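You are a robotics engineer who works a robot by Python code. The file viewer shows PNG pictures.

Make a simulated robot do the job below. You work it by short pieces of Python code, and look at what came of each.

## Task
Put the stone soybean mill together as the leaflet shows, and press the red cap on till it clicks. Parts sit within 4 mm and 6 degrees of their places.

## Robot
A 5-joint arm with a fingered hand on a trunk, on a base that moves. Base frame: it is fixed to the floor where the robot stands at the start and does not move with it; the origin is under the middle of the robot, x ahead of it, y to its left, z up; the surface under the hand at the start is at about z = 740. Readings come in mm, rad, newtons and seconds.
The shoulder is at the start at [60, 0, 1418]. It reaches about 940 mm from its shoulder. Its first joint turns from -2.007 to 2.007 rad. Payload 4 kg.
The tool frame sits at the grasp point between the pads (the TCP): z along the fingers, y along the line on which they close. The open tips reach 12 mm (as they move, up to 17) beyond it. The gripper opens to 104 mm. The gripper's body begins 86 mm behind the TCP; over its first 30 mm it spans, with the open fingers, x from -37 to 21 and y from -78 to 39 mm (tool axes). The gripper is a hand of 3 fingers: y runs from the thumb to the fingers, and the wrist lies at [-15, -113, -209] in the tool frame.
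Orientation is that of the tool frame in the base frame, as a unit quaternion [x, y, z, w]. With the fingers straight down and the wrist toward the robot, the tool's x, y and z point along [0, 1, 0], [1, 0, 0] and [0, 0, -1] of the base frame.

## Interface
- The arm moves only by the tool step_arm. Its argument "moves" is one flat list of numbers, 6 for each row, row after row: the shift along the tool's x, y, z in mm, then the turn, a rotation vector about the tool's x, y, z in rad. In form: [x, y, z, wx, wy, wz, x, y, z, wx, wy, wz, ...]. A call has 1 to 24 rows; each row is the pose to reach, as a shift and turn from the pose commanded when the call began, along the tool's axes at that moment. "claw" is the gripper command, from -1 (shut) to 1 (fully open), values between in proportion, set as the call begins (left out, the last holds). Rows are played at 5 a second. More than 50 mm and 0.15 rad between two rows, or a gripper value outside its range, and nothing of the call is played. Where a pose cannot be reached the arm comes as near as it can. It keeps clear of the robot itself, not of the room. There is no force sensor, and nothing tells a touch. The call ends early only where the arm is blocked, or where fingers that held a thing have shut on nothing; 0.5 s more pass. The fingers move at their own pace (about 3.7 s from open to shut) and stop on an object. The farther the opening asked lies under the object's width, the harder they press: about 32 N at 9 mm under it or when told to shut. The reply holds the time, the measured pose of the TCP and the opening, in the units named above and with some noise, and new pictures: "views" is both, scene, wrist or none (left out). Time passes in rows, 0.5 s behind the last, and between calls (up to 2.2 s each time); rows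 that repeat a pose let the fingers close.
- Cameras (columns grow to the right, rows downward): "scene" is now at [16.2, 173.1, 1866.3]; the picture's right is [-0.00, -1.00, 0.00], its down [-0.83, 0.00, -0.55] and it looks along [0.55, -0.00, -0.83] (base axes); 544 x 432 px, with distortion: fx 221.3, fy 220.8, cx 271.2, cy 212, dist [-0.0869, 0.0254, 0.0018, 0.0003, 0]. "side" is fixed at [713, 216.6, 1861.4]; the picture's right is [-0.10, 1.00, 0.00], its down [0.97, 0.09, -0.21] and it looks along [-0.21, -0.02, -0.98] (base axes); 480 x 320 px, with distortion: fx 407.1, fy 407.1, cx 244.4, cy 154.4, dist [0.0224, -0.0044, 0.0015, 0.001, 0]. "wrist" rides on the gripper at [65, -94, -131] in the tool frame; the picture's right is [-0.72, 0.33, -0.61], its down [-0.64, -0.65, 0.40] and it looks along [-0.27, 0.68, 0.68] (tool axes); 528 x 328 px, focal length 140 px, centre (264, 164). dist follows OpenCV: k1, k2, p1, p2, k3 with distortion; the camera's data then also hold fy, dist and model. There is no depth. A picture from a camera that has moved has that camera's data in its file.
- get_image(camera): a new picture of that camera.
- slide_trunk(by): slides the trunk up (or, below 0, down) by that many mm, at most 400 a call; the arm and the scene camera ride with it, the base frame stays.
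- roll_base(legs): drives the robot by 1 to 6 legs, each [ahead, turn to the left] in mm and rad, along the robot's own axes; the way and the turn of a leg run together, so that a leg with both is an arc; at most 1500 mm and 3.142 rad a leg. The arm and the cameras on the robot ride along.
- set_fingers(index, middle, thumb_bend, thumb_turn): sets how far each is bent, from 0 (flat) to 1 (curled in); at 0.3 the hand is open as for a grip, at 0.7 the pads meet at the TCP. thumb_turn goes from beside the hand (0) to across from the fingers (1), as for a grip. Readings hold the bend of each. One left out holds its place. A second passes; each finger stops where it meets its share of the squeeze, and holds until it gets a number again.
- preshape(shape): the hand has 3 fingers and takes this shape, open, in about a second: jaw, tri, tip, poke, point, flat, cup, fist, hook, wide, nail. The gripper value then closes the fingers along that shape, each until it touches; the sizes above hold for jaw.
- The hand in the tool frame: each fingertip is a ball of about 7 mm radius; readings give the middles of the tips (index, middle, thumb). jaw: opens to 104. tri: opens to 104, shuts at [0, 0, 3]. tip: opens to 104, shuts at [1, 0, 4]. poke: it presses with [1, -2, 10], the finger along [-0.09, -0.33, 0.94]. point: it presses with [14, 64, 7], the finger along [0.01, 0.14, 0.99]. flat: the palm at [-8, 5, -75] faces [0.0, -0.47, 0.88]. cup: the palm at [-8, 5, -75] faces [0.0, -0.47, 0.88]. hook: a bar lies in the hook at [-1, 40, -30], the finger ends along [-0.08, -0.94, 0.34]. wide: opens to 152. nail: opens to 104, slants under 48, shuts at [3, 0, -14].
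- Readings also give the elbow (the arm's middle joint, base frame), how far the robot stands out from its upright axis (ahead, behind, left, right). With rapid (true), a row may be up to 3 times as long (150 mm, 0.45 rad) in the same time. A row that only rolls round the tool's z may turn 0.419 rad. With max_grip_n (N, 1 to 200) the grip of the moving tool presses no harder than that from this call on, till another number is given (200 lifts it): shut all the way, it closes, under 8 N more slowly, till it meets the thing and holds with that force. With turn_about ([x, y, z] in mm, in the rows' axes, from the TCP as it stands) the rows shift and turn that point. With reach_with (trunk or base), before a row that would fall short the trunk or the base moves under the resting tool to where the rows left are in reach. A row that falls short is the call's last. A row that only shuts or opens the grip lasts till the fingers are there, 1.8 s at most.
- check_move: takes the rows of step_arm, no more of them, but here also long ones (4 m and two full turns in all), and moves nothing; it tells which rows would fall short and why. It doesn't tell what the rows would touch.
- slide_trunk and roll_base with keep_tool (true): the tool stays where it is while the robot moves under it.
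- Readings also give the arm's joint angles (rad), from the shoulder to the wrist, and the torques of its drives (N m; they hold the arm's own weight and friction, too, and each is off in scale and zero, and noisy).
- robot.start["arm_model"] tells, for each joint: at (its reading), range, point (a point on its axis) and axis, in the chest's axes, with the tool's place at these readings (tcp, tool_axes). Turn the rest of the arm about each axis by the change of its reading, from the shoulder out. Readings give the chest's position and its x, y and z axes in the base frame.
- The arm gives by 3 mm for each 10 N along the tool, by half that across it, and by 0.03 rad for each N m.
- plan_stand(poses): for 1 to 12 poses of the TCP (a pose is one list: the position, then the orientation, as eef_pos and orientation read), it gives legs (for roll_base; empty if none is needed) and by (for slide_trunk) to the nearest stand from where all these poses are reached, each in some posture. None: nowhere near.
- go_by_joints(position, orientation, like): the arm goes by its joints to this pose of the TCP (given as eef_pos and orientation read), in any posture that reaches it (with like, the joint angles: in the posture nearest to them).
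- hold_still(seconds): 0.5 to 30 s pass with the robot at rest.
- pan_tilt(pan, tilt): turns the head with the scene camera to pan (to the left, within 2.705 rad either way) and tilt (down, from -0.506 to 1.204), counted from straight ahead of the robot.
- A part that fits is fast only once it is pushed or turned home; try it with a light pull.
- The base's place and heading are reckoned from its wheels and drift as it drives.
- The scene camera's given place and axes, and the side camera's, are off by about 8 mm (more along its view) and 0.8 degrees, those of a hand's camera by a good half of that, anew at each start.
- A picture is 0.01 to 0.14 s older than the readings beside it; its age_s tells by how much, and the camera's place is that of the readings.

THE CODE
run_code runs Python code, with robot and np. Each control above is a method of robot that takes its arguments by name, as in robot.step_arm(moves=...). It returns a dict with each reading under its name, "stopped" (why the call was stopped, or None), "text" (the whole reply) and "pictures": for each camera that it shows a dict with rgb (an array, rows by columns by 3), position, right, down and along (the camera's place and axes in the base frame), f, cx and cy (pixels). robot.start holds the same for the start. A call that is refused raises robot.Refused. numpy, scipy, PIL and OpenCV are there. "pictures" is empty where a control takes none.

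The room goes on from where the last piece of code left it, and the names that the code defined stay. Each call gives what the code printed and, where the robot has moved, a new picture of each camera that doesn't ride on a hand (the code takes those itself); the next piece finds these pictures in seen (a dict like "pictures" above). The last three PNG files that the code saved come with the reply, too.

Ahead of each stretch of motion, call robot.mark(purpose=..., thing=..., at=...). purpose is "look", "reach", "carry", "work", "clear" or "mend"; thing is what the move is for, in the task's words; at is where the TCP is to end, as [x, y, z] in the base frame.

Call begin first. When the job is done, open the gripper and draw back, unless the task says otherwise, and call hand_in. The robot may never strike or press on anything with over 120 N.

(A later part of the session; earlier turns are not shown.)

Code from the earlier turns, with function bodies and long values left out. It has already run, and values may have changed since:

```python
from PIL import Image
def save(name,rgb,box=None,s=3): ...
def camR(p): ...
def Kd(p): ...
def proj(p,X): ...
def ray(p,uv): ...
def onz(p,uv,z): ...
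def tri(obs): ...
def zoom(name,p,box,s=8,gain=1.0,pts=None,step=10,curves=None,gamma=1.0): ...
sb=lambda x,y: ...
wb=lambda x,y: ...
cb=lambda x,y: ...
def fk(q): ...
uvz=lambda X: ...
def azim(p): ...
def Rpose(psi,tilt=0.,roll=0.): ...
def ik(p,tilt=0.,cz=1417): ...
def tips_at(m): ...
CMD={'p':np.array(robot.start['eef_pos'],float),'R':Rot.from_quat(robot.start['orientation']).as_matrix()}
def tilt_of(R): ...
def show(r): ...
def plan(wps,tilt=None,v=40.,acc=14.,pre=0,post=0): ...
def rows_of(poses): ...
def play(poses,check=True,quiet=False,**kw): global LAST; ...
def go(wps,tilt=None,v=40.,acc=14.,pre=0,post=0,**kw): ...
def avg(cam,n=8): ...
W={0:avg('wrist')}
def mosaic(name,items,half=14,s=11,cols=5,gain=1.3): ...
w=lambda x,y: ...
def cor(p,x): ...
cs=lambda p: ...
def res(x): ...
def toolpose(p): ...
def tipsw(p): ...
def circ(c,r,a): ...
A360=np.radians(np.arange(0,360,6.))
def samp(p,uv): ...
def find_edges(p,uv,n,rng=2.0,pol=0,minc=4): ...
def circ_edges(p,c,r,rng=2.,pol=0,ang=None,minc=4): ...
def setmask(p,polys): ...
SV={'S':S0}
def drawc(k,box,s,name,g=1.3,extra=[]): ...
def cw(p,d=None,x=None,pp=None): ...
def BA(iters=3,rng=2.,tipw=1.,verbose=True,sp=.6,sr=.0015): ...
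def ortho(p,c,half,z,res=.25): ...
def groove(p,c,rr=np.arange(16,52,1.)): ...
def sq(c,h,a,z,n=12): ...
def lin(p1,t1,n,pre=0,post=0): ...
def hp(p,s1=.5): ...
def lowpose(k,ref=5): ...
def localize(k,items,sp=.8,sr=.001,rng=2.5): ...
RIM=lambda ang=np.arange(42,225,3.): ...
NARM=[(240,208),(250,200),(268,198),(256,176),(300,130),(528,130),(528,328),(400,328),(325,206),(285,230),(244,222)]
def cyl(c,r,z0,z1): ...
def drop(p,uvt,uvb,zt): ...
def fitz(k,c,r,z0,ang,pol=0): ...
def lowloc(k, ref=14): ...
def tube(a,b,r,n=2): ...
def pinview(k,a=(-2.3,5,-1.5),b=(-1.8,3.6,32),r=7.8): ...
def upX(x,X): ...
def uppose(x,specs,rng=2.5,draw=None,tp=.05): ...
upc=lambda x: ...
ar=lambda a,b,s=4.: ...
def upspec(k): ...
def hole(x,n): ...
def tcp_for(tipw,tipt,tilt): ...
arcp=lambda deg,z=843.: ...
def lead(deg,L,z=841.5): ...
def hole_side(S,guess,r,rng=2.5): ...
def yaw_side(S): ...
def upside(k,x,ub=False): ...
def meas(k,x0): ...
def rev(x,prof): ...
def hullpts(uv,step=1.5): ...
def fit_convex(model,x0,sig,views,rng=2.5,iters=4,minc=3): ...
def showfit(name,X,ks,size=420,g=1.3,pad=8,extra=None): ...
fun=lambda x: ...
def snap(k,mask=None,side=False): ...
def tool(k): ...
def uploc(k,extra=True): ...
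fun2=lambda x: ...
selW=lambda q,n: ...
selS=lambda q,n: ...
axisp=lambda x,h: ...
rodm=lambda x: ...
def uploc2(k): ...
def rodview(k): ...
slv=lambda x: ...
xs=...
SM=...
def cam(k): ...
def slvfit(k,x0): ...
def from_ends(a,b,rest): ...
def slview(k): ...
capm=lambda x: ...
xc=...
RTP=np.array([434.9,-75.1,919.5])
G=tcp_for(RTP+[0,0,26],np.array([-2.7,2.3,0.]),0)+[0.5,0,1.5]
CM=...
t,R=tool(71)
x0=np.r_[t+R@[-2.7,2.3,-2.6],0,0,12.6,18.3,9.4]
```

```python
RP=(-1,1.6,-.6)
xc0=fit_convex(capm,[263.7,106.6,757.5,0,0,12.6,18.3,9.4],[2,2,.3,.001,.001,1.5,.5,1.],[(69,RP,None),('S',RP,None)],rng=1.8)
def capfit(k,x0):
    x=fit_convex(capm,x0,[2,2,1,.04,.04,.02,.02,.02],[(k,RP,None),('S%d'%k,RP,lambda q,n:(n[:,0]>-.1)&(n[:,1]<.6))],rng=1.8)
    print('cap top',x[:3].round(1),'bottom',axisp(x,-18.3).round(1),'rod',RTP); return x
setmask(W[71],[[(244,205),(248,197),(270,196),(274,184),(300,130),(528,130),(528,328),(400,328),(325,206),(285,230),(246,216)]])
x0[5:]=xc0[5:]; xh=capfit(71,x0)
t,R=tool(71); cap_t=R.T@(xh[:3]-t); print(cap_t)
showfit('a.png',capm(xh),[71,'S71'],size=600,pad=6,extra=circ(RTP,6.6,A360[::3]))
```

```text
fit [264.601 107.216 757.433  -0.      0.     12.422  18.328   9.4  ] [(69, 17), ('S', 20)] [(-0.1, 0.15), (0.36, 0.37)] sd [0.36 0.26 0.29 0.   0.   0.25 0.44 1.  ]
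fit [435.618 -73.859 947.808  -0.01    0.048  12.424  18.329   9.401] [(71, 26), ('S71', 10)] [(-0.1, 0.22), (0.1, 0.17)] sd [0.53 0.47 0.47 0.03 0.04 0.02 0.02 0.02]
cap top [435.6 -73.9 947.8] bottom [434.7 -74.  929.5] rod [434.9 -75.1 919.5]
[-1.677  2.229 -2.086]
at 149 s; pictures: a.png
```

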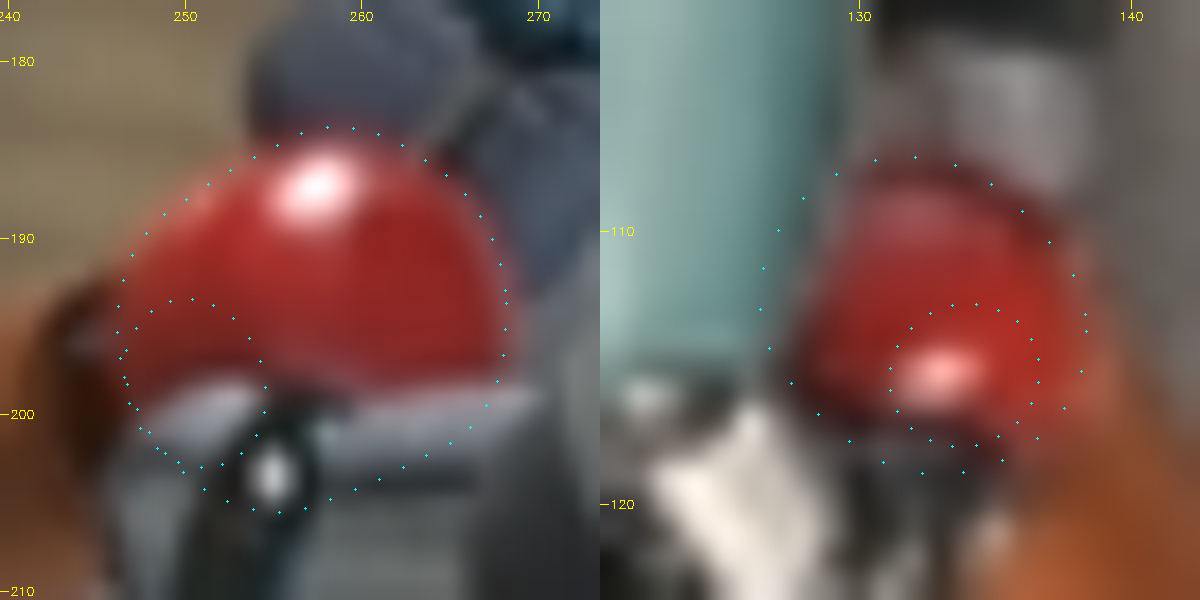

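```python
CM2=[[(244,205),(248,197),(270,196),(274,184),(300,130),(528,130),(528,328),(400,328),(325,206),(285,230),(246,216)]]
def capview(k):
    global xh
    snap(k,CM2,side=True); uploc2(k); t,R=tool(k); x0=np.r_[t+R@cap_t,0,0.02,xc0[5:]]; print('pred',x0[:3])
    xh=capfit(k,x0); showfit('a.png',capm(xh),[k,'S%d'%k],size=600,pad=9,extra=circ(RTP,6.6,A360[::3]))
r=go([CMD['p']+[0.6,-1.2,-4],CMD['p']+[0.6,-1.2,-8]],tilt=0.01,v=3,acc=3); capview(72)
```

```text
t 150.1 pos [434.9, -73.1, 939.2] cmd [434.4 -73.1 939. ] rot err(tool) [0.006 0.002 0.001] open 17.1 stopped None
  tips [[5.9, 14.0, 4.7], [-10.8, 13.9, 4.0], [0.0, -18.6, 2.6]] tq [-0.08, -15.65, 1.0, -0.88, -0.03, -0.62, 0.17] bend [0.64, 0.64, 0.62, 1.0] chest [-0.3, -0.6, 1332.0]
view 72 tcp [434.4 -72.5 939. ]
loc 72 [ 1.2  -0.6   0.55] [49, 18, 17] rms 0.21
pred [436.317 -74.795 940.656]
fit [436.171 -74.571 940.904  -0.011   0.04   12.423  18.329   9.401] [(72, 25), ('S72', 10)] [(-0.06, 0.19), (-0.02, 0.13)] sd [0.45 0.48 0.43 0.03 0.04 0.02 0.02 0.02]
cap top [436.2 -74.6 940.9] bottom [435.4 -74.8 922.6] rod [434.9 -75.1 919.5]
at 150 s; pictures: scene, side, a.png
```

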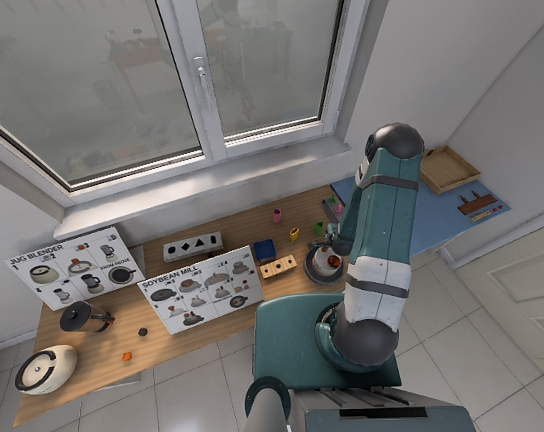

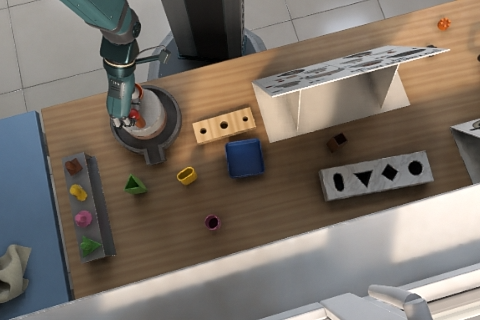

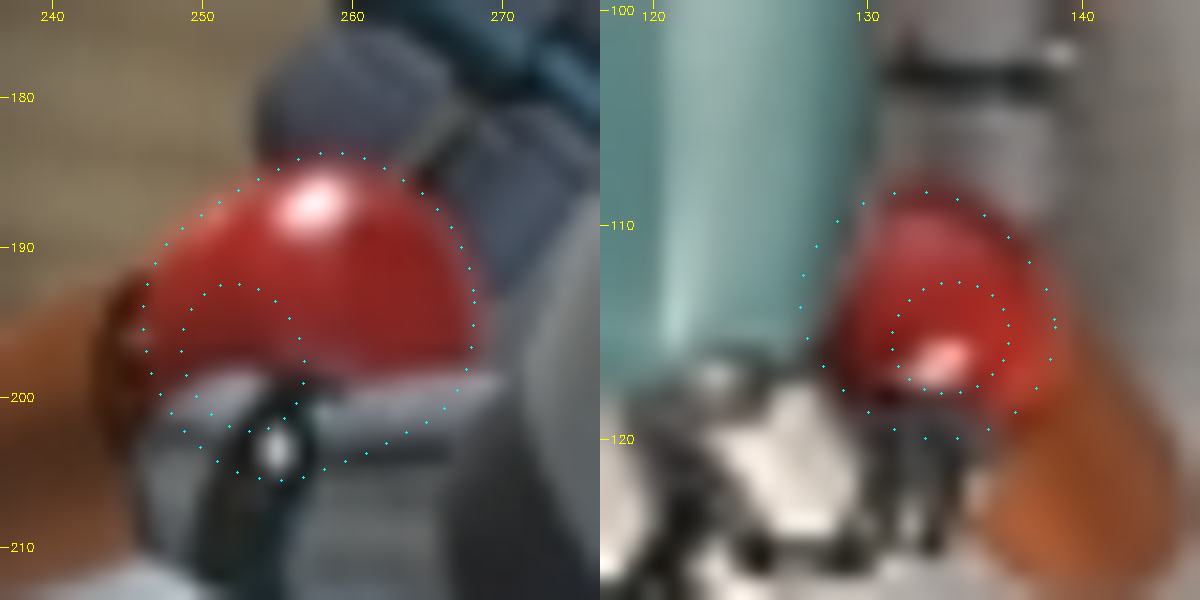

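```python
robot.mark(purpose='work',thing='red cap',at=[434,-73,927])
r=go([CMD['p']+[-0.5,-0.3,-2],CMD['p']+[-0.6,-0.3,-11]],v=2.2,acc=2.5); capview(73)
```

```text
t 151.8 pos [432.5, -73.9, 928.5] cmd [433.8 -73.4 928. ] rot err(tool) [ 0.004  0.001 -0.   ] open 17.5 stopped None
  tips [[5.9, 14.0, 4.7], [-10.8, 13.9, 4.0], [0.0, -18.6, 2.6]] tq [0.22, -13.71, 1.38, -0.08, -0.1, -0.2, 0.05] bend [0.64, 0.65, 0.62, 1.0] chest [-0.5, -0.6, 1332.1]
view 73 tcp [433.  -73.5 929.1]
loc 73 [ 0.41  0.35 -0.36] [49, 18, 16] rms 0.17
pred [435.393 -75.063 930.751]
fit [435.34  -74.846 931.335  -0.019   0.03   12.423  18.328   9.4  ] [(73, 26), ('S73', 9)] [(-0.02, 0.17), (-0.0, 0.1)] sd [0.43 0.48 0.44 0.03 0.03 0.02 0.02 0.02]
cap top [435.3 -74.8 931.3] bottom [434.8 -75.2 913. ] rod [434.9 -75.1 919.5]
at 152 s; pictures: scene, side, a.png
```

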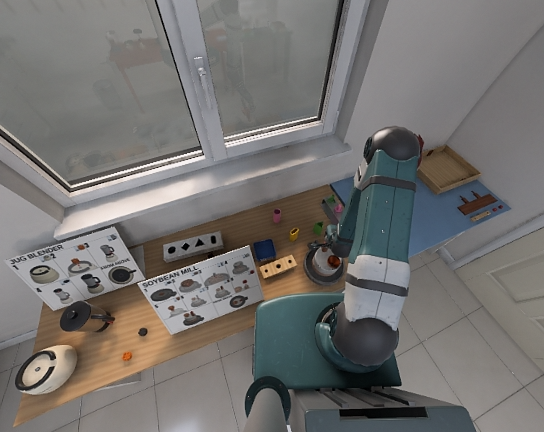

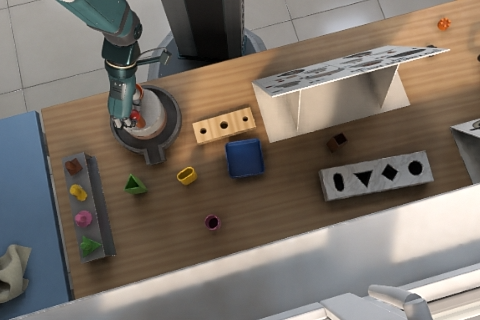

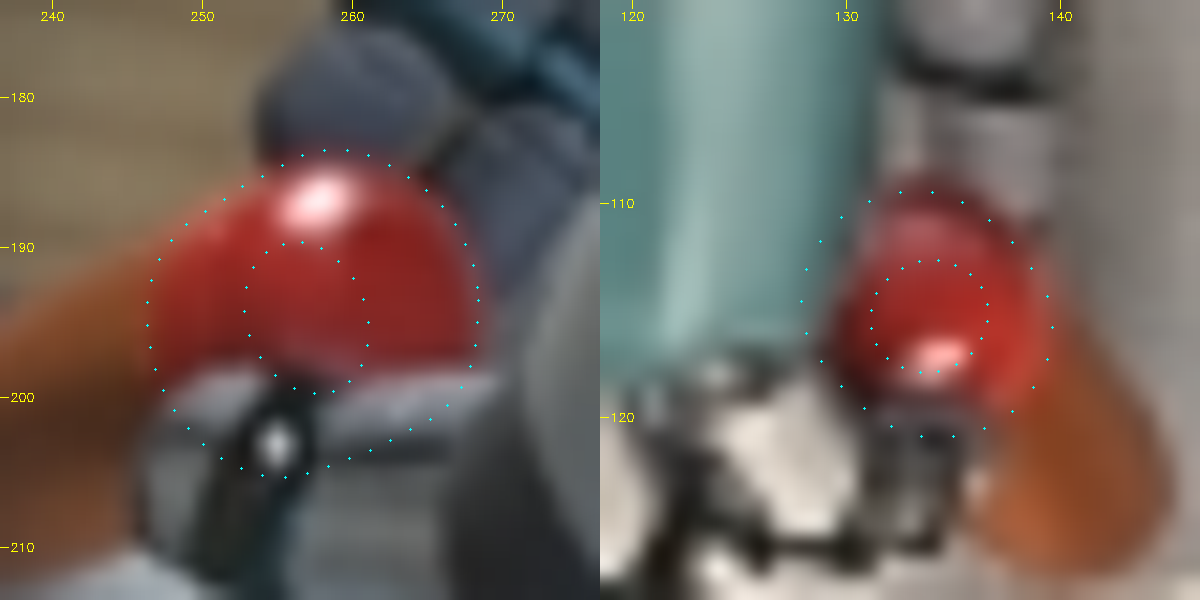

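```python
r=go([CMD['p']+[0,0,-7]],v=1.5,acc=2,pre=2,claw=-1,max_grip_n=28); capview(74)
```

```text
t 153.6 pos [435.2, -75.2, 925.6] cmd [433.8 -73.4 921. ] rot err(tool) [-0.001  0.001  0.002] open 15.3 stopped None
  tips [[3.8, 14.6, 4.2], [-11.4, 12.7, 2.8], [4.5, -17.0, 3.2]] tq [0.52, -9.63, 1.67, 0.9, 0.0, 1.39, -0.12] bend [0.64, 0.66, 0.61, 1.0] chest [-1.0, 0.8, 1332.4]
view 74 tcp [434.7 -74.7 926.3]
loc 74 [1.04 0.6  0.07] [49, 18, 17] rms 0.2
pred [436.48  -75.963 928.506]
fit [436.779 -75.604 930.432  -0.012   0.034  12.424  18.329   9.401] [(74, 26), ('S74', 9)] [(-0.07, 0.15), (0.0, 0.11)] sd [0.44 0.45 0.47 0.03 0.03 0.02 0.02 0.02]
cap top [436.8 -75.6 930.4] bottom [436.2 -75.8 912.1] rod [434.9 -75.1 919.5]
at 154 s; pictures: scene, side, a.png
```

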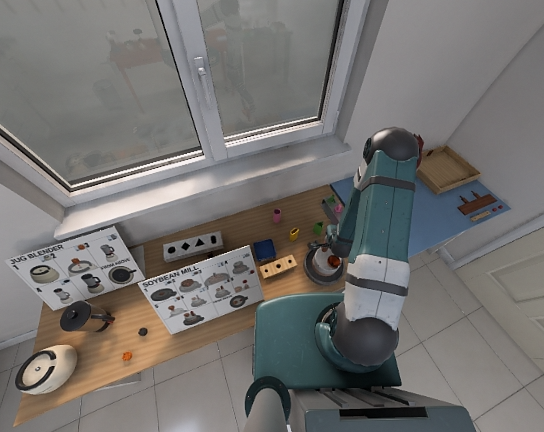

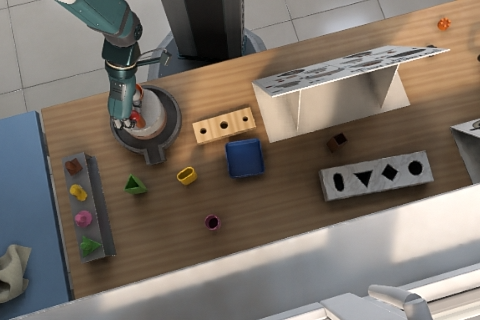

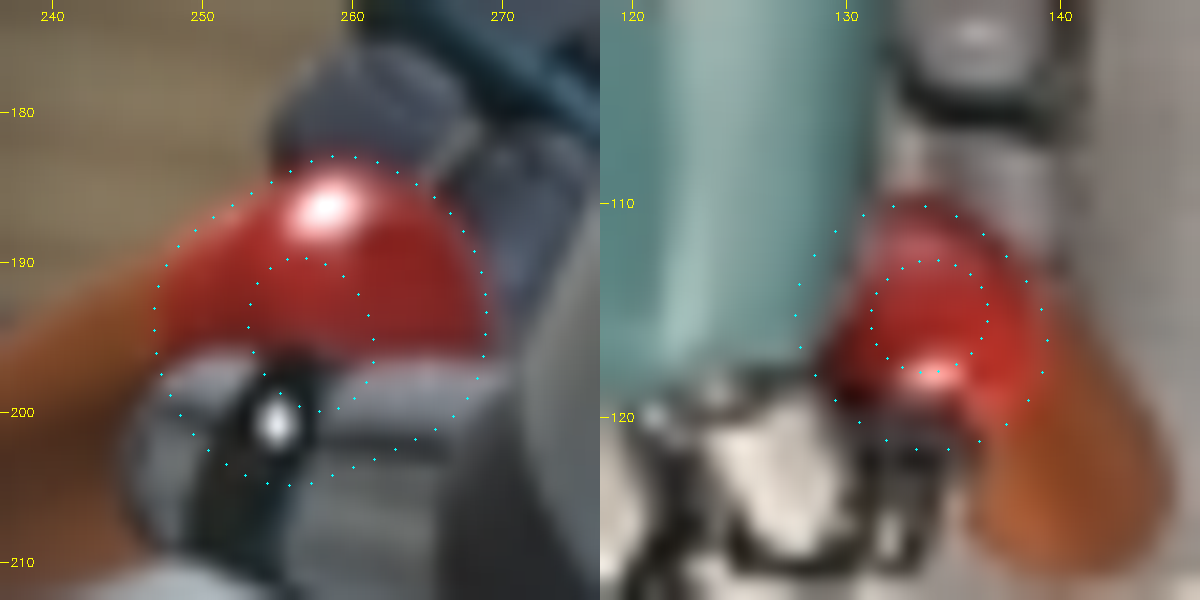

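```python
r=go([CMD['p']+[-1.2,0.5,-5.5]],v=1.5,acc=2); print(r['text']); capview(75)
```

```text
t 154.6 pos [434.4, -73.6, 925.2] cmd [432.6 -72.9 915.5] rot err(tool) [-0.004  0.002  0.   ] open 15.8 stopped None
  tips [[5.3, 14.8, 3.6], [-11.2, 13.9, 2.9], [2.9, -16.7, 1.8]] tq [0.08, -4.3, 1.4, 1.47, -0.08, 2.66, -0.1] bend [0.64, 0.66, 0.61, 1.0] chest [-1.0, -0.5, 1332.5]
time_s: 154.6
eef_pos: [434.4, -73.6, 925.2]
orientation: [0.785, 0.62, 0.005, 0.005]
opening: 15.8
shape: jaw
bend: [0.64, 0.66, 0.61, 1.0]
fingertips: [[5.3, 14.8, 3.6], [-11.2, 13.9, 2.9], [2.9, -16.7, 1.8]]
joint angles: [0.234, 0.991, 0.0, 2.363, 0.0, -0.873, 0.0]
joint torques: [0.08, -4.3, 1.4, 1.47, -0.08, 2.66, -0.1]
elbow: [356.0, -70.2, 1487.7]
joints allow a turn about the tool's z of: [0.0, 0.0]
trunk travel left (down, up): [-846.0, 144.0]
robot x, y, heading: [1.1, -4.0, -0.004]
stands out: [485.0, 286.0, 326.0, 326.0]
chest position: [-1.0, -0.5, 1332.5]
chest axes: [[1.0, 0.0, 0.0015], [0.0, 1.0, -0.0004], [-0.0015, 0.0004, 1.0]]
head pan, tilt: [-0.002, 0.988]
view 75 tcp [434.1 -73.3 925.8]
loc 75 [ 0.56  0.19 -0.09] [49, 18, 17] rms 0.17
pred [435.763 -75.226 927.877]
fit [436.215 -75.012 930.563  -0.008   0.03   12.424  18.329   9.402] [(75, 26), ('S75', 9)] [(-0.09, 0.19), (0.0, 0.12)] sd [0.45 0.48 0.48 0.03 0.03 0.02 0.02 0.02]
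cap top [436.2 -75.  930.6] bottom [435.7 -75.2 912.3] rod [434.9 -75.1 919.5]
at 155 s; pictures: scene, side, a.png
```

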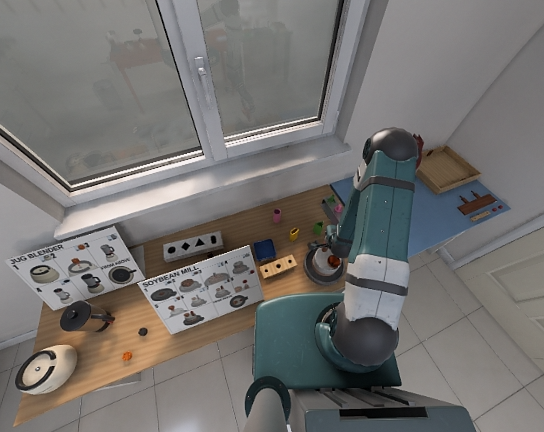

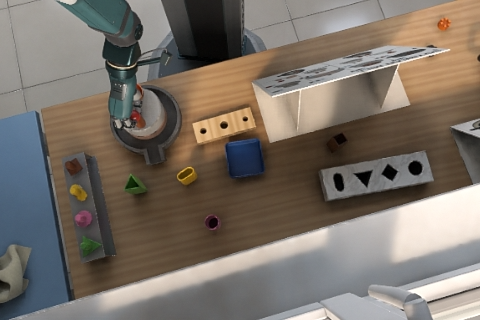

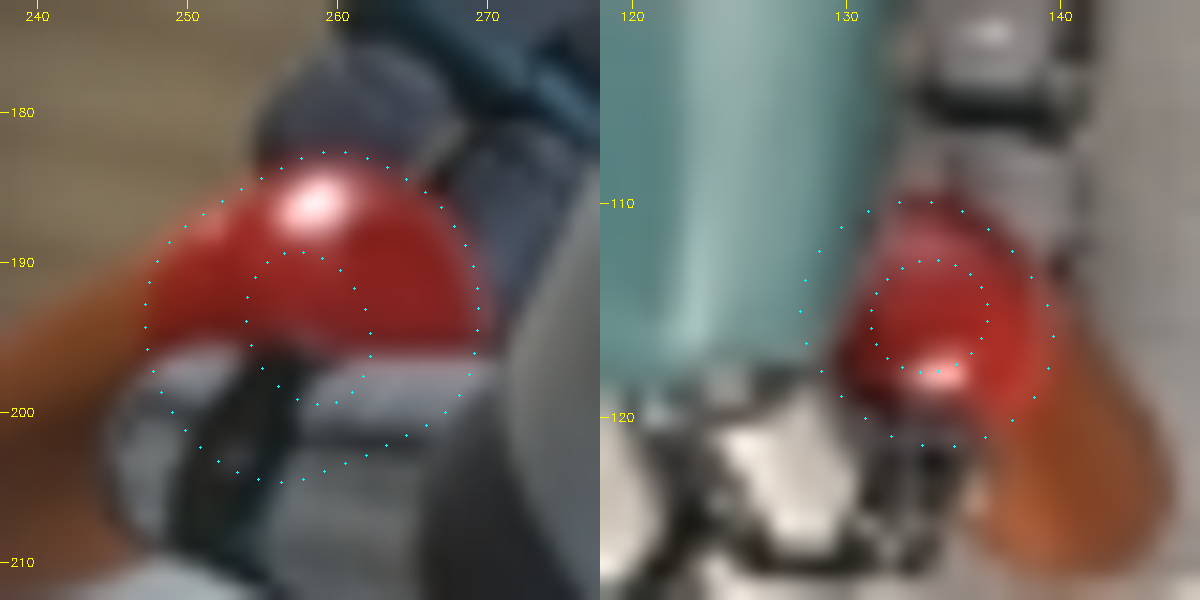

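```python
r=go([np.array([433.3,-73.2,932.5])],v=4,acc=2); capview(76)
```

```text
t 156.2 pos [432.6, -73.4, 930.5] cmd [433.3 -73.2 932.5] rot err(tool) [ 0.004  0.001 -0.001] open 14.5 stopped None
  tips [[5.3, 14.8, 3.6], [-10.8, 14.4, 4.1], [3.2, -18.5, 3.0]] tq [0.65, -16.66, 1.26, -0.28, -0.07, -0.6, 0.14] bend [0.64, 0.65, 0.62, 1.0] chest [0.0, 0.2, 1332.7]
view 76 tcp [432.6 -72.9 931.2]
loc 76 [ 0.44 -0.01 -0.3 ] [49, 18, 16] rms 0.18
pred [434.479 -74.877 933.22 ]
fit [434.896 -75.023 933.585   0.007   0.028  12.423  18.329   9.401] [(76, 26), ('S76', 10)] [(-0.09, 0.2), (0.03, 0.11)] sd [0.43 0.46 0.44 0.03 0.03 0.02 0.02 0.02]
cap top [434.9 -75.  933.6] bottom [434.4 -74.9 915.3] rod [434.9 -75.1 919.5]
at 156 s; pictures: scene, side, a.png
```

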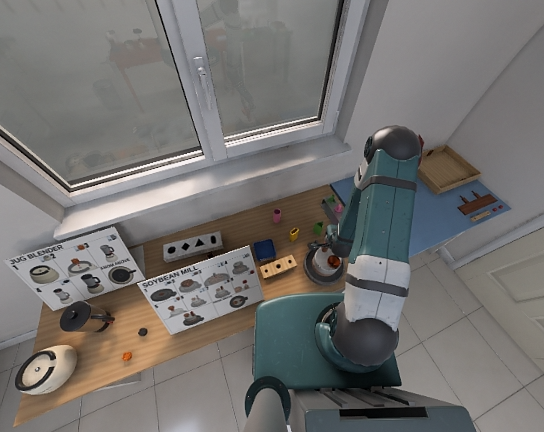

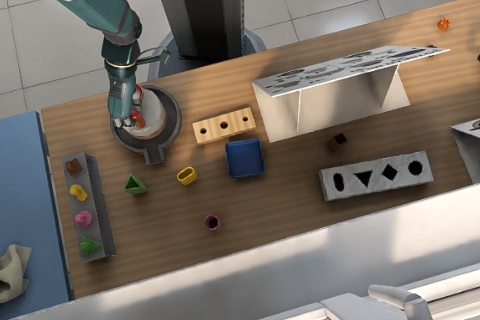

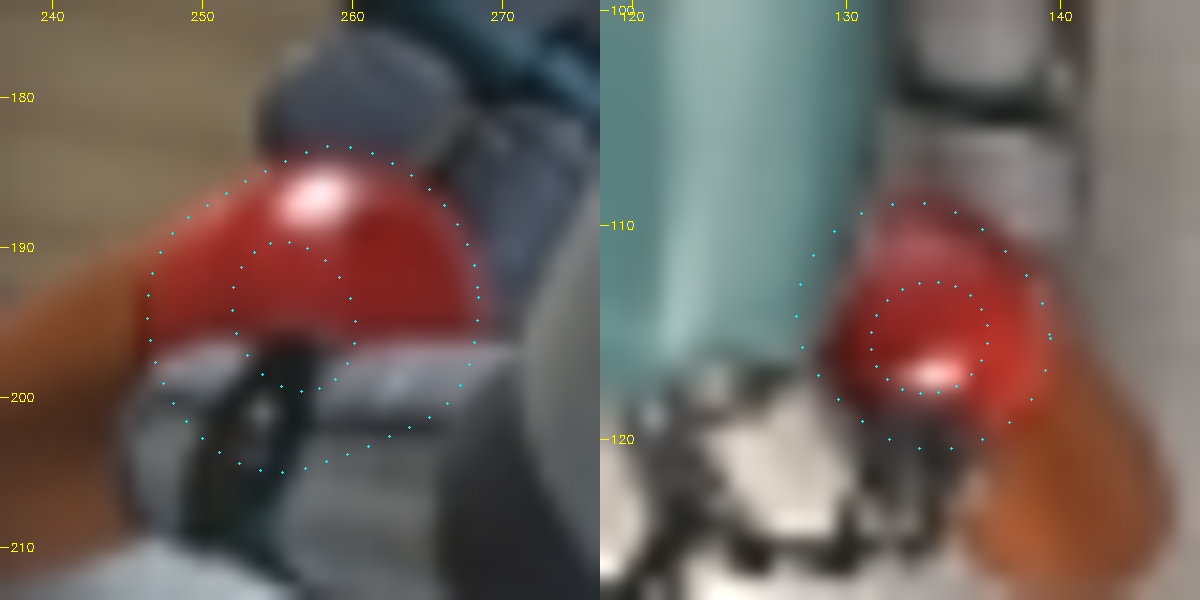

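```python
r=go([np.array([433.5,-73.2,951.5])],v=4,acc=2.5); capview(77)
im=[zoom(None,W[k],(226,178,272,218),11,1.3,step=5) for k in (67,71,77)]
Image.fromarray(np.hstack(im)).save('b.png')
im=[zoom(None,SV[k],(122,100,150,132),17,1.3,step=5) for k in ('S68','S71','S77')]
Image.fromarray(np.hstack(im)).save('c.png')
```

```text
t 157.9 pos [431.0, -74.0, 951.2] cmd [433.5 -73.2 951.5] rot err(tool) [ 0.004  0.001 -0.001] open 14.1 stopped None
  tips [[-0.2, 15.1, 4.4], [-13.4, 11.4, 3.4], [5.8, -16.8, 3.3]] tq [0.34, -15.04, 1.03, -0.52, -0.05, -0.62, 0.1] bend [0.64, 0.68, 0.62, 0.98] chest [0.0, 0.2, 1332.7]
view 77 tcp [430.8 -72.9 952.2]
loc 77 [ 2.33 -1.   -1.44] [49, 18, 18] rms 0.21
pred [434.36  -75.09  953.258]
fit [433.844 -74.447 954.171  -0.002   0.045  12.424  18.329   9.401] [(77, 24), ('S77', 10)] [(-0.09, 0.21), (-0.02, 0.07)] sd [0.41 0.41 0.43 0.03 0.04 0.02 0.02 0.02]
cap top [433.8 -74.4 954.2] bottom [433.  -74.5 935.9] rod [434.9 -75.1 919.5]
at 158 s; pictures: scene, side, a.png, b.png, c.png
```

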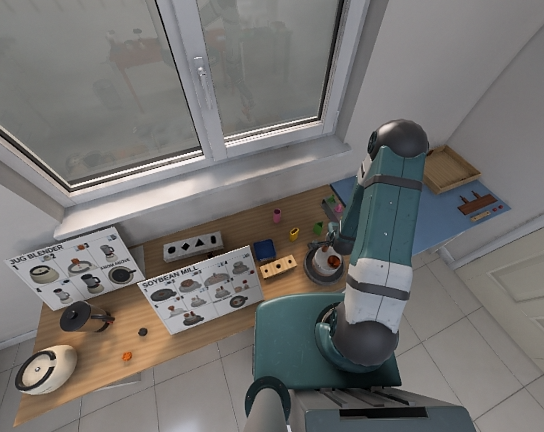

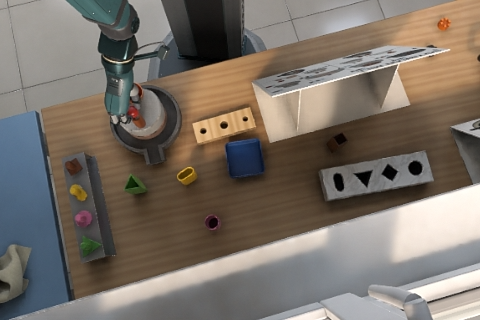

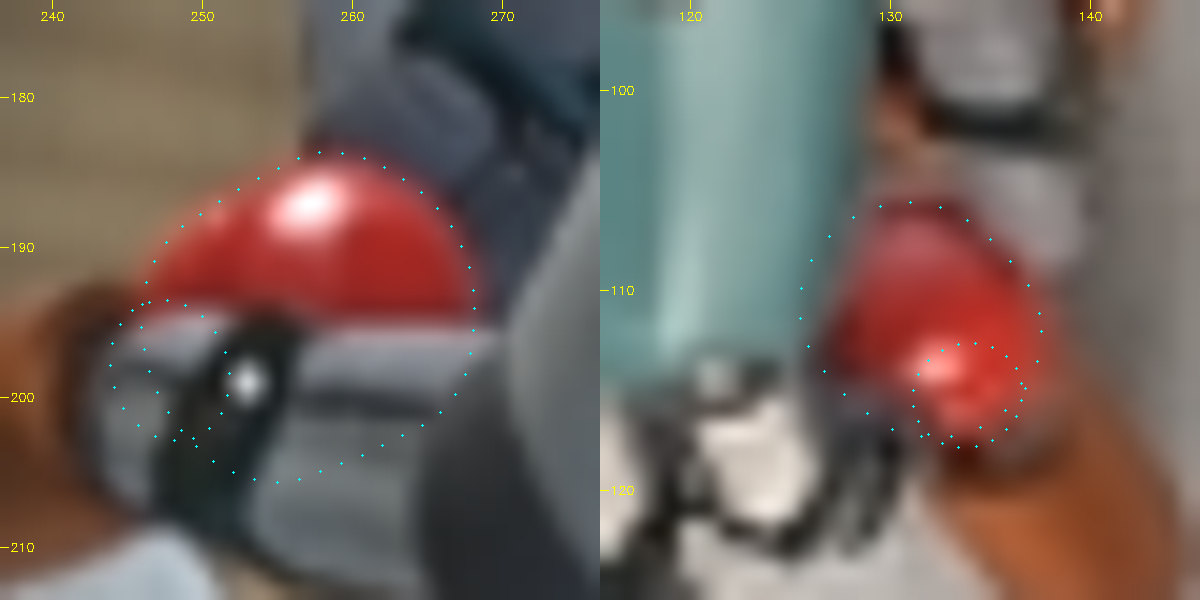

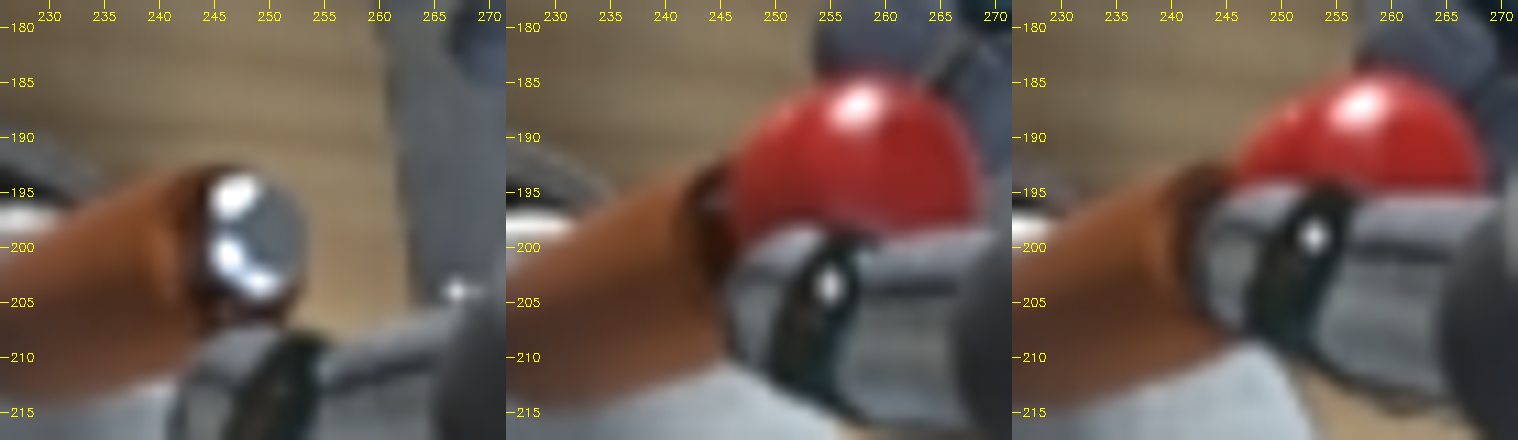

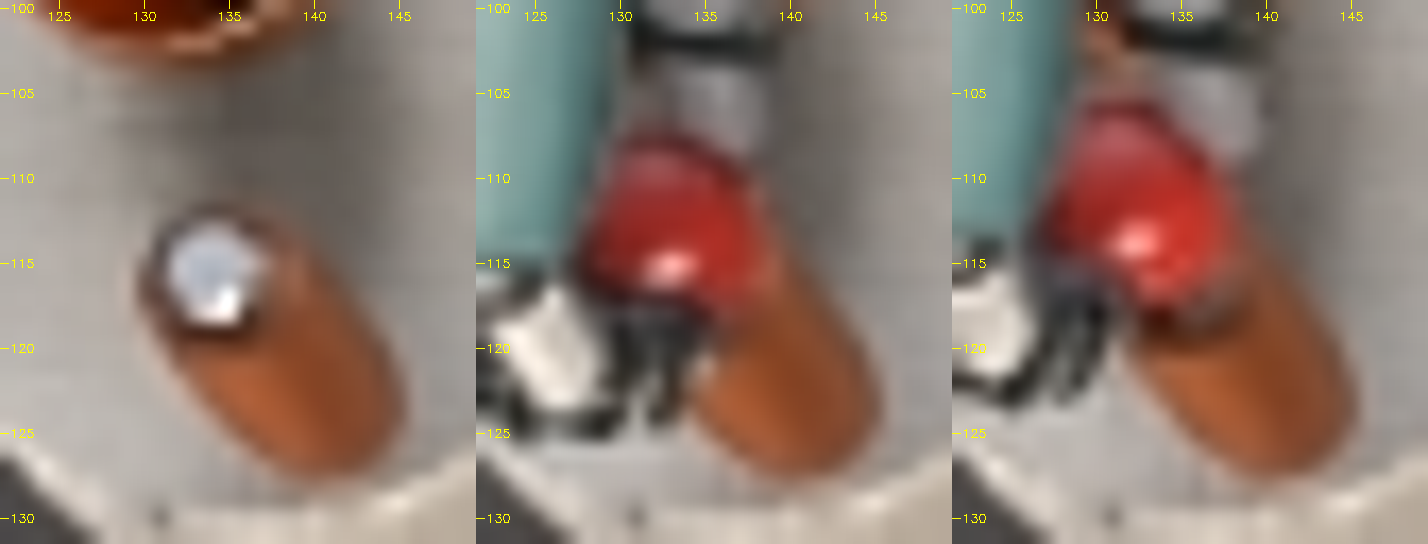

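```python
r=go([CMD['p']+[0,-1,-7],CMD['p']+[0,-4.5,-12]],v=3.5,acc=2.5,claw=-1,max_grip_n=12); capview(78)
def slvov(k): 
    p=cam(k); q,_=hullpts(proj(p,slv(np.r_[434.9,-75.2,911,0,0,xs[5:]])),1.5); return [q,proj(p,circ(RTP,6.6,A360[::3]))]
im=[zoom(None,W[k],(218,178,272,220),10,1.3,step=5,curves=slvov(k)) for k in (72,77,78)]
Image.fromarray(np.hstack(im)).save('b.png')
im=[zoom(None,SV[k],(122,100,150,132),17,1.3,step=5,curves=slvov(k)) for k in ('S72','S77','S78')]
Image.fromarray(np.hstack(im)).save('c.png')
```

```text
t 159.4 pos [432.3, -76.7, 939.1] cmd [433.5 -77.7 939.5] rot err(tool) [ 0.006 -0.001  0.001] open 16.8 stopped None
  tips [[5.9, 13.7, 4.0], [-12.8, 13.3, 3.9], [2.0, -18.5, 2.5]] tq [0.06, -15.56, 1.33, -0.43, -0.07, -0.66, 0.11] bend [0.64, 0.64, 0.62, 1.0] chest [0.0, 0.3, 1332.7]
view 78 tcp [432.1 -76.8 939.2]
loc 78 [ 0.71 -0.09 -0.14] [49, 18, 17] rms 0.2
pred [433.852 -79.633 940.504]
fit [433.778 -79.999 940.807   0.009   0.031  12.423  18.329   9.401] [(78, 25), ('S78', 10)] [(-0.04, 0.11), (0.02, 0.1)] sd [0.42 0.45 0.42 0.03 0.03 0.02 0.02 0.02]
cap top [433.8 -80.  940.8] bottom [433.2 -79.8 922.5] rod [434.9 -75.1 919.5]
at 159 s; pictures: scene, side, a.png, b.png, c.png
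```

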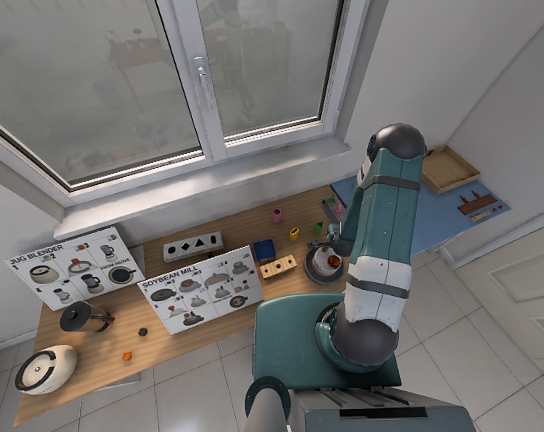

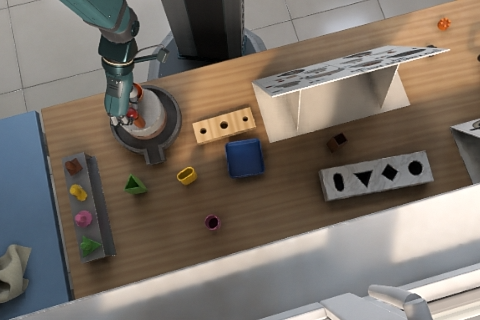

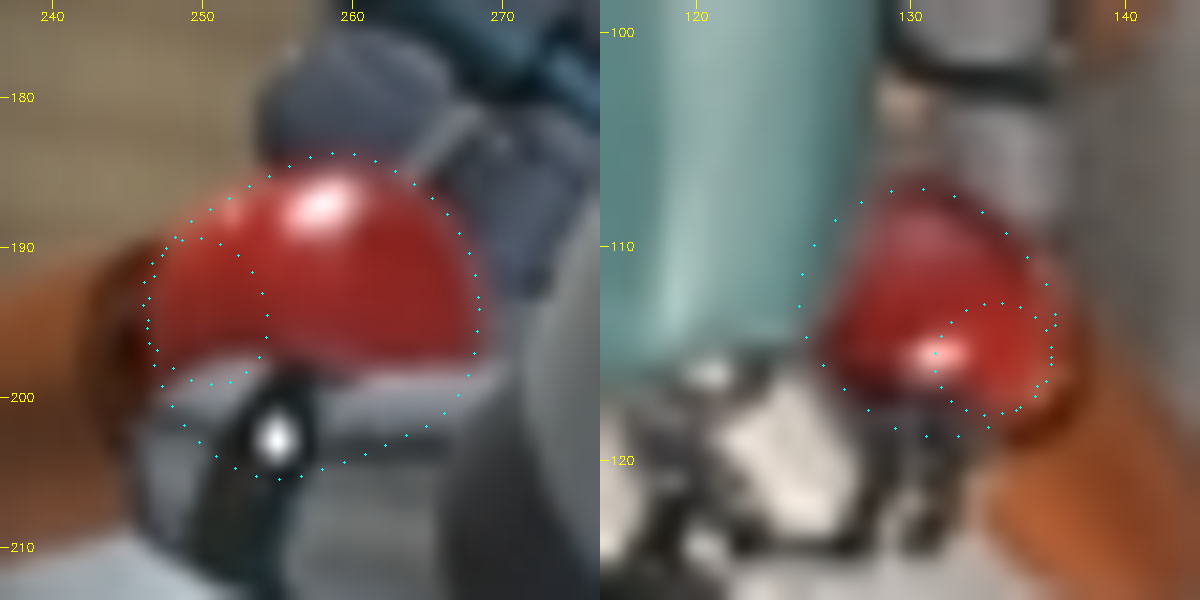

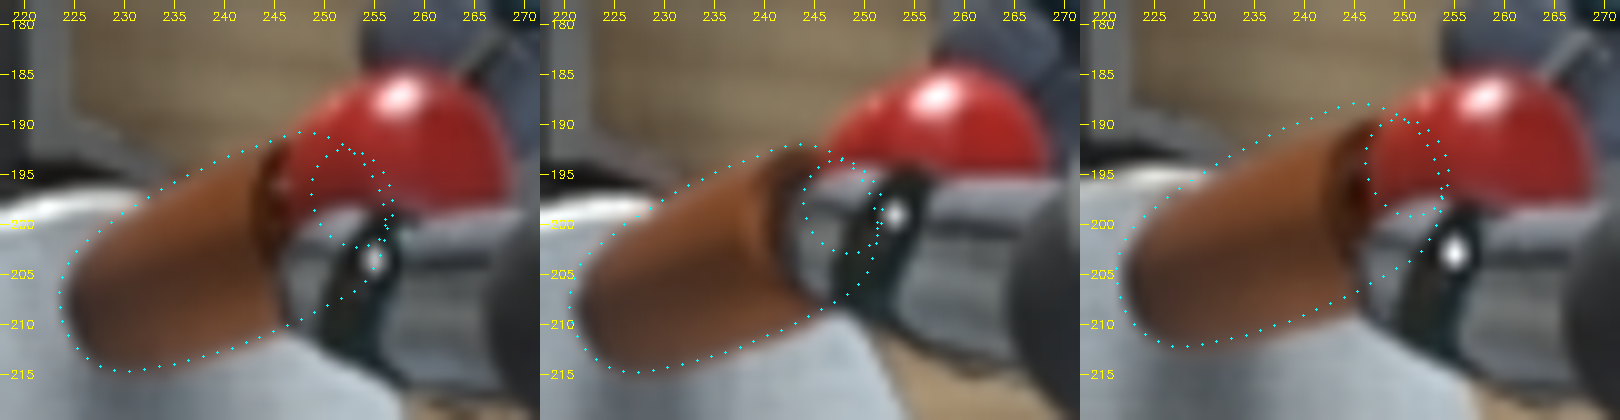

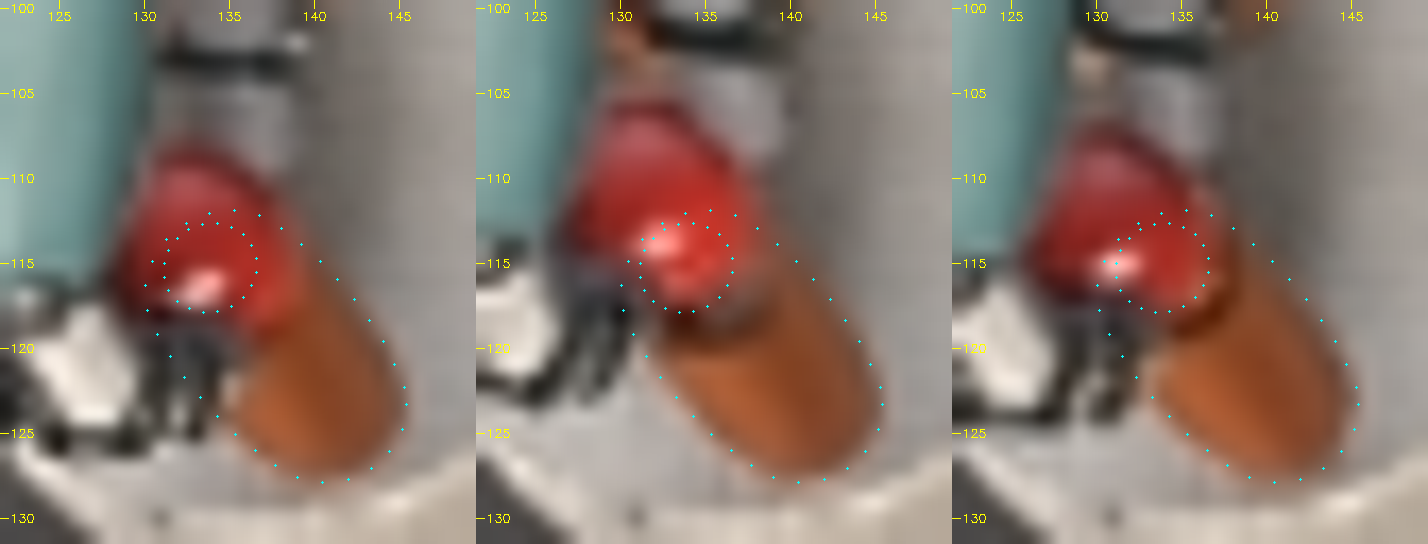

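```python
X=slv(np.r_[434.9,-75.2,911,0,0,xs[5:]])
p=cam('S72'); q,n=hullpts(proj(p,X),1.0); m=(q[:,1]>116)&(n[:,0]>-.5)&(q[:,0]>136); q,n=q[m],n[m]; print(q.round(0).T)
for k in ('S68','S71','S72','S73','S74','S75','S76','S77','S78'):
    e,ok=find_edges(cam(k),q,n,2.,(-1,0,1)); print(k,np.sum((e-q)*n,1).round(1))
for k in (67,71,72,73,75,76,77,78):
    p=cam((k,)); q,n=hullpts(proj(p,X),3.0); m=(q[:,0]<244); q,n=q[m],n[m]; o=np.argsort(np.arctan2(n[:,1],-n[:,0])); q,n=q[o],n[o]; e,ok=find_edges(p,q,n,2.5,-1); print(k,np.sum((e-q)*n,1).round(1))
im=[zoom(None,dict(rgb=128+2*(SV[b]['rgb']-SV[a]['rgb'])),(112,92,160,140),11,1.,step=10) for a,b in (('S71','S72'),('S71','S77'),('S72','S78'))]
Image.fromarray(np.hstack(im)).save('c.png')
```

```text
[[145. 145. 145. 144. 144. 143. 142. 141. 140. 139. 142. 143. 143. 144. 144. 145. 145. 145.]
 [123. 124. 125. 126. 127. 127. 128. 128. 128. 128. 117. 118. 118. 119. 120. 121. 122. 123.]]
S68 [-0.5 -0.4 -0.4 -0.3 -0.4 -0.4 -0.4 -0.4 -0.3 -0.2 -0.5 -0.4 -0.5 -0.5 -0.5 -0.4 -0.5 -0.5]
S71 [-0.5 -0.4 -0.4 -0.3 -0.4 -0.4 -0.4 -0.4 -0.3 -0.2 -0.5 -0.5 -0.4 -0.4 -0.4 -0.4 -0.5 -0.5]
S72 [-0.4 -0.4 -0.3 -0.3 -0.4 -0.5 -0.4 -0.4 -0.3 -0.2 -0.4 -0.4 -0.4 -0.4 -0.4 -0.4 -0.5 -0.5]
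S73 [-0.6 -0.5 -0.4 -0.3 -0.4 -0.4 -0.4 -0.4 -0.4 -0.3 -0.7 -0.6 -0.5 -0.5 -0.4 -0.4 -0.5 -0.6]
S74 [-0.4 -0.4 -0.4 -0.4 -0.4 -0.4 -0.4 -0.4 -0.3 -0.2 -0.6 -0.5 -0.5 -0.4 -0.3 -0.4 -0.5 -0.5]
S75 [-0.4 -0.4 -0.4 -0.4 -0.5 -0.5 -0.4 -0.4 -0.3 -0.2 -0.7 -0.6 -0.5 -0.5 -0.4 -0.4 -0.5 -0.5]
S76 [-0.5 -0.4 -0.4 -0.4 -0.4 -0.4 -0.4 -0.4 -0.3 -0.2 -0.5 -0.4 -0.5 -0.5 -0.5 -0.5 -0.5 -0.5]
S77 [-0.4 -0.5 -0.4 -0.3 -0.4 -0.5 -0.5 -0.4 -0.3 -0.3 -0.1 -0.2 -0.2 -0.3 -0.3 -0.4 -0.5 -0.4]
S78 [-0.8 -0.7 -0.6 -0.5 -0.6 -0.5 -0.4 -0.4 -0.3 -0.3 -0.7 -0.7 -0.6 -0.7 -0.8 -0.8 -0.8 -0.8]
67 [-0.8  0.5  0.5  0.9 -0.7 -0.4 -0.5 -0.9 -1.  -1.1 -0.5 -0.3  0.1  0.3  0.2 -0.2 -1.3 -0.2]
71 [-1.  -0.2 -0.1 -0.6  0.7 -1.  -0.5 -0.9 -1.1 -1.1 -1.  -0.7 -0.4  0.2  0.   0.  -0.2 -0.1]
72 [-1.8 -0.4 -0.1  0.5 -0.6 -0.7 -0.7 -1.1 -1.2 -1.2 -1.2 -0.7 -0.4  0.2  0.1  0.1 -0.1  0. ]
73 [-0.5 -0.5 -0.4 -0.8  0.3 -0.6 -1.  -1.  -1.3 -1.  -0.9 -0.5 -0.3  0.1  0.   0. ]
75 [-0.7 -0.5 -0.5 -1.1 -0.8 -0.8 -1.1 -1.2 -1.1 -1.  -0.7 -0.4 -0.1  0.4  0.2  0. ]
76 [-0.5 -0.6 -0.6  0.2 -0.9 -0.4 -0.9 -1.1 -1.2 -1.3 -1.  -0.6 -0.3  0.2  0.2  0.1]
77 [-0.6 -1.1 -0.5 -1.2 -1.3 -0.9 -0.7 -0.8 -1.2 -1.4 -1.3 -1.1 -0.6 -0.1  0.2 -0.1  0.   0.   0.2]
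78 [-2.5 -1.8 -1.6 -1.4 -1.4 -1.4 -0.7 -0.8 -1.2 -1.3 -1.3 -1.3 -0.7 -0.4  0.3  0.5  0.6  0.7  1.4  1.2]
at 159 s; pictures: c.png
```

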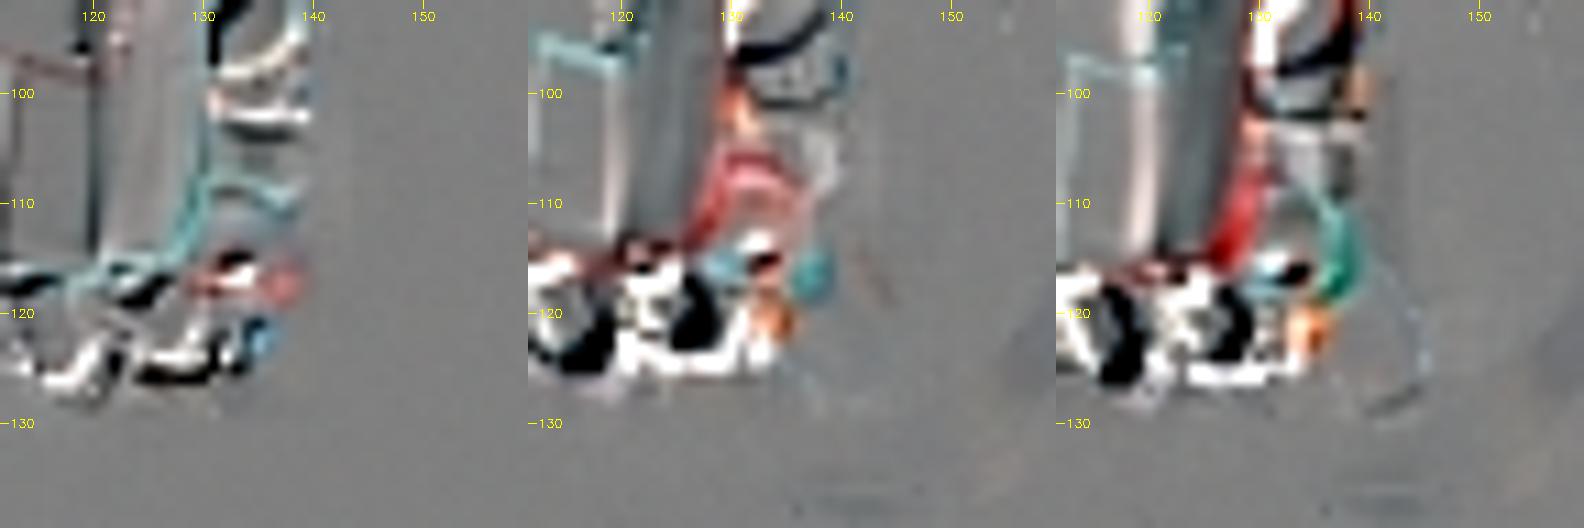

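```python
r=go([np.array([434.4,-73.4,936.]),np.array([434.4,-73.4,925.5])],v=2.5,acc=2.5); capview(79)
```

```text
t 161.1 pos [432.9, -73.7, 925.5] cmd [434.4 -73.4 925.5] rot err(tool) [0.002 0.001 0.   ] open 17.2 stopped None
  tips [[5.9, 13.7, 4.0], [-11.6, 14.9, 2.5], [2.9, -18.2, 2.9]] tq [0.79, -12.81, 1.41, 0.95, -0.06, 0.28, -0.02] bend [0.64, 0.65, 0.61, 1.0] chest [-1.3, -0.3, 1332.1]
view 79 tcp [433.4 -73.5 926.3]
loc 79 [0.3  0.68 0.54] [49, 18, 16] rms 0.17
pred [435.696 -74.976 929.236]
fit [435.767 -74.754 930.27   -0.019   0.027  12.424  18.329   9.401] [(79, 26), ('S79', 10)] [(-0.1, 0.18), (0.06, 0.16)] sd [0.42 0.46 0.46 0.03 0.03 0.02 0.02 0.02]
cap top [435.8 -74.8 930.3] bottom [435.3 -75.1 912. ] rod [434.9 -75.1 919.5]
at 161 s; pictures: scene, side, a.png
```

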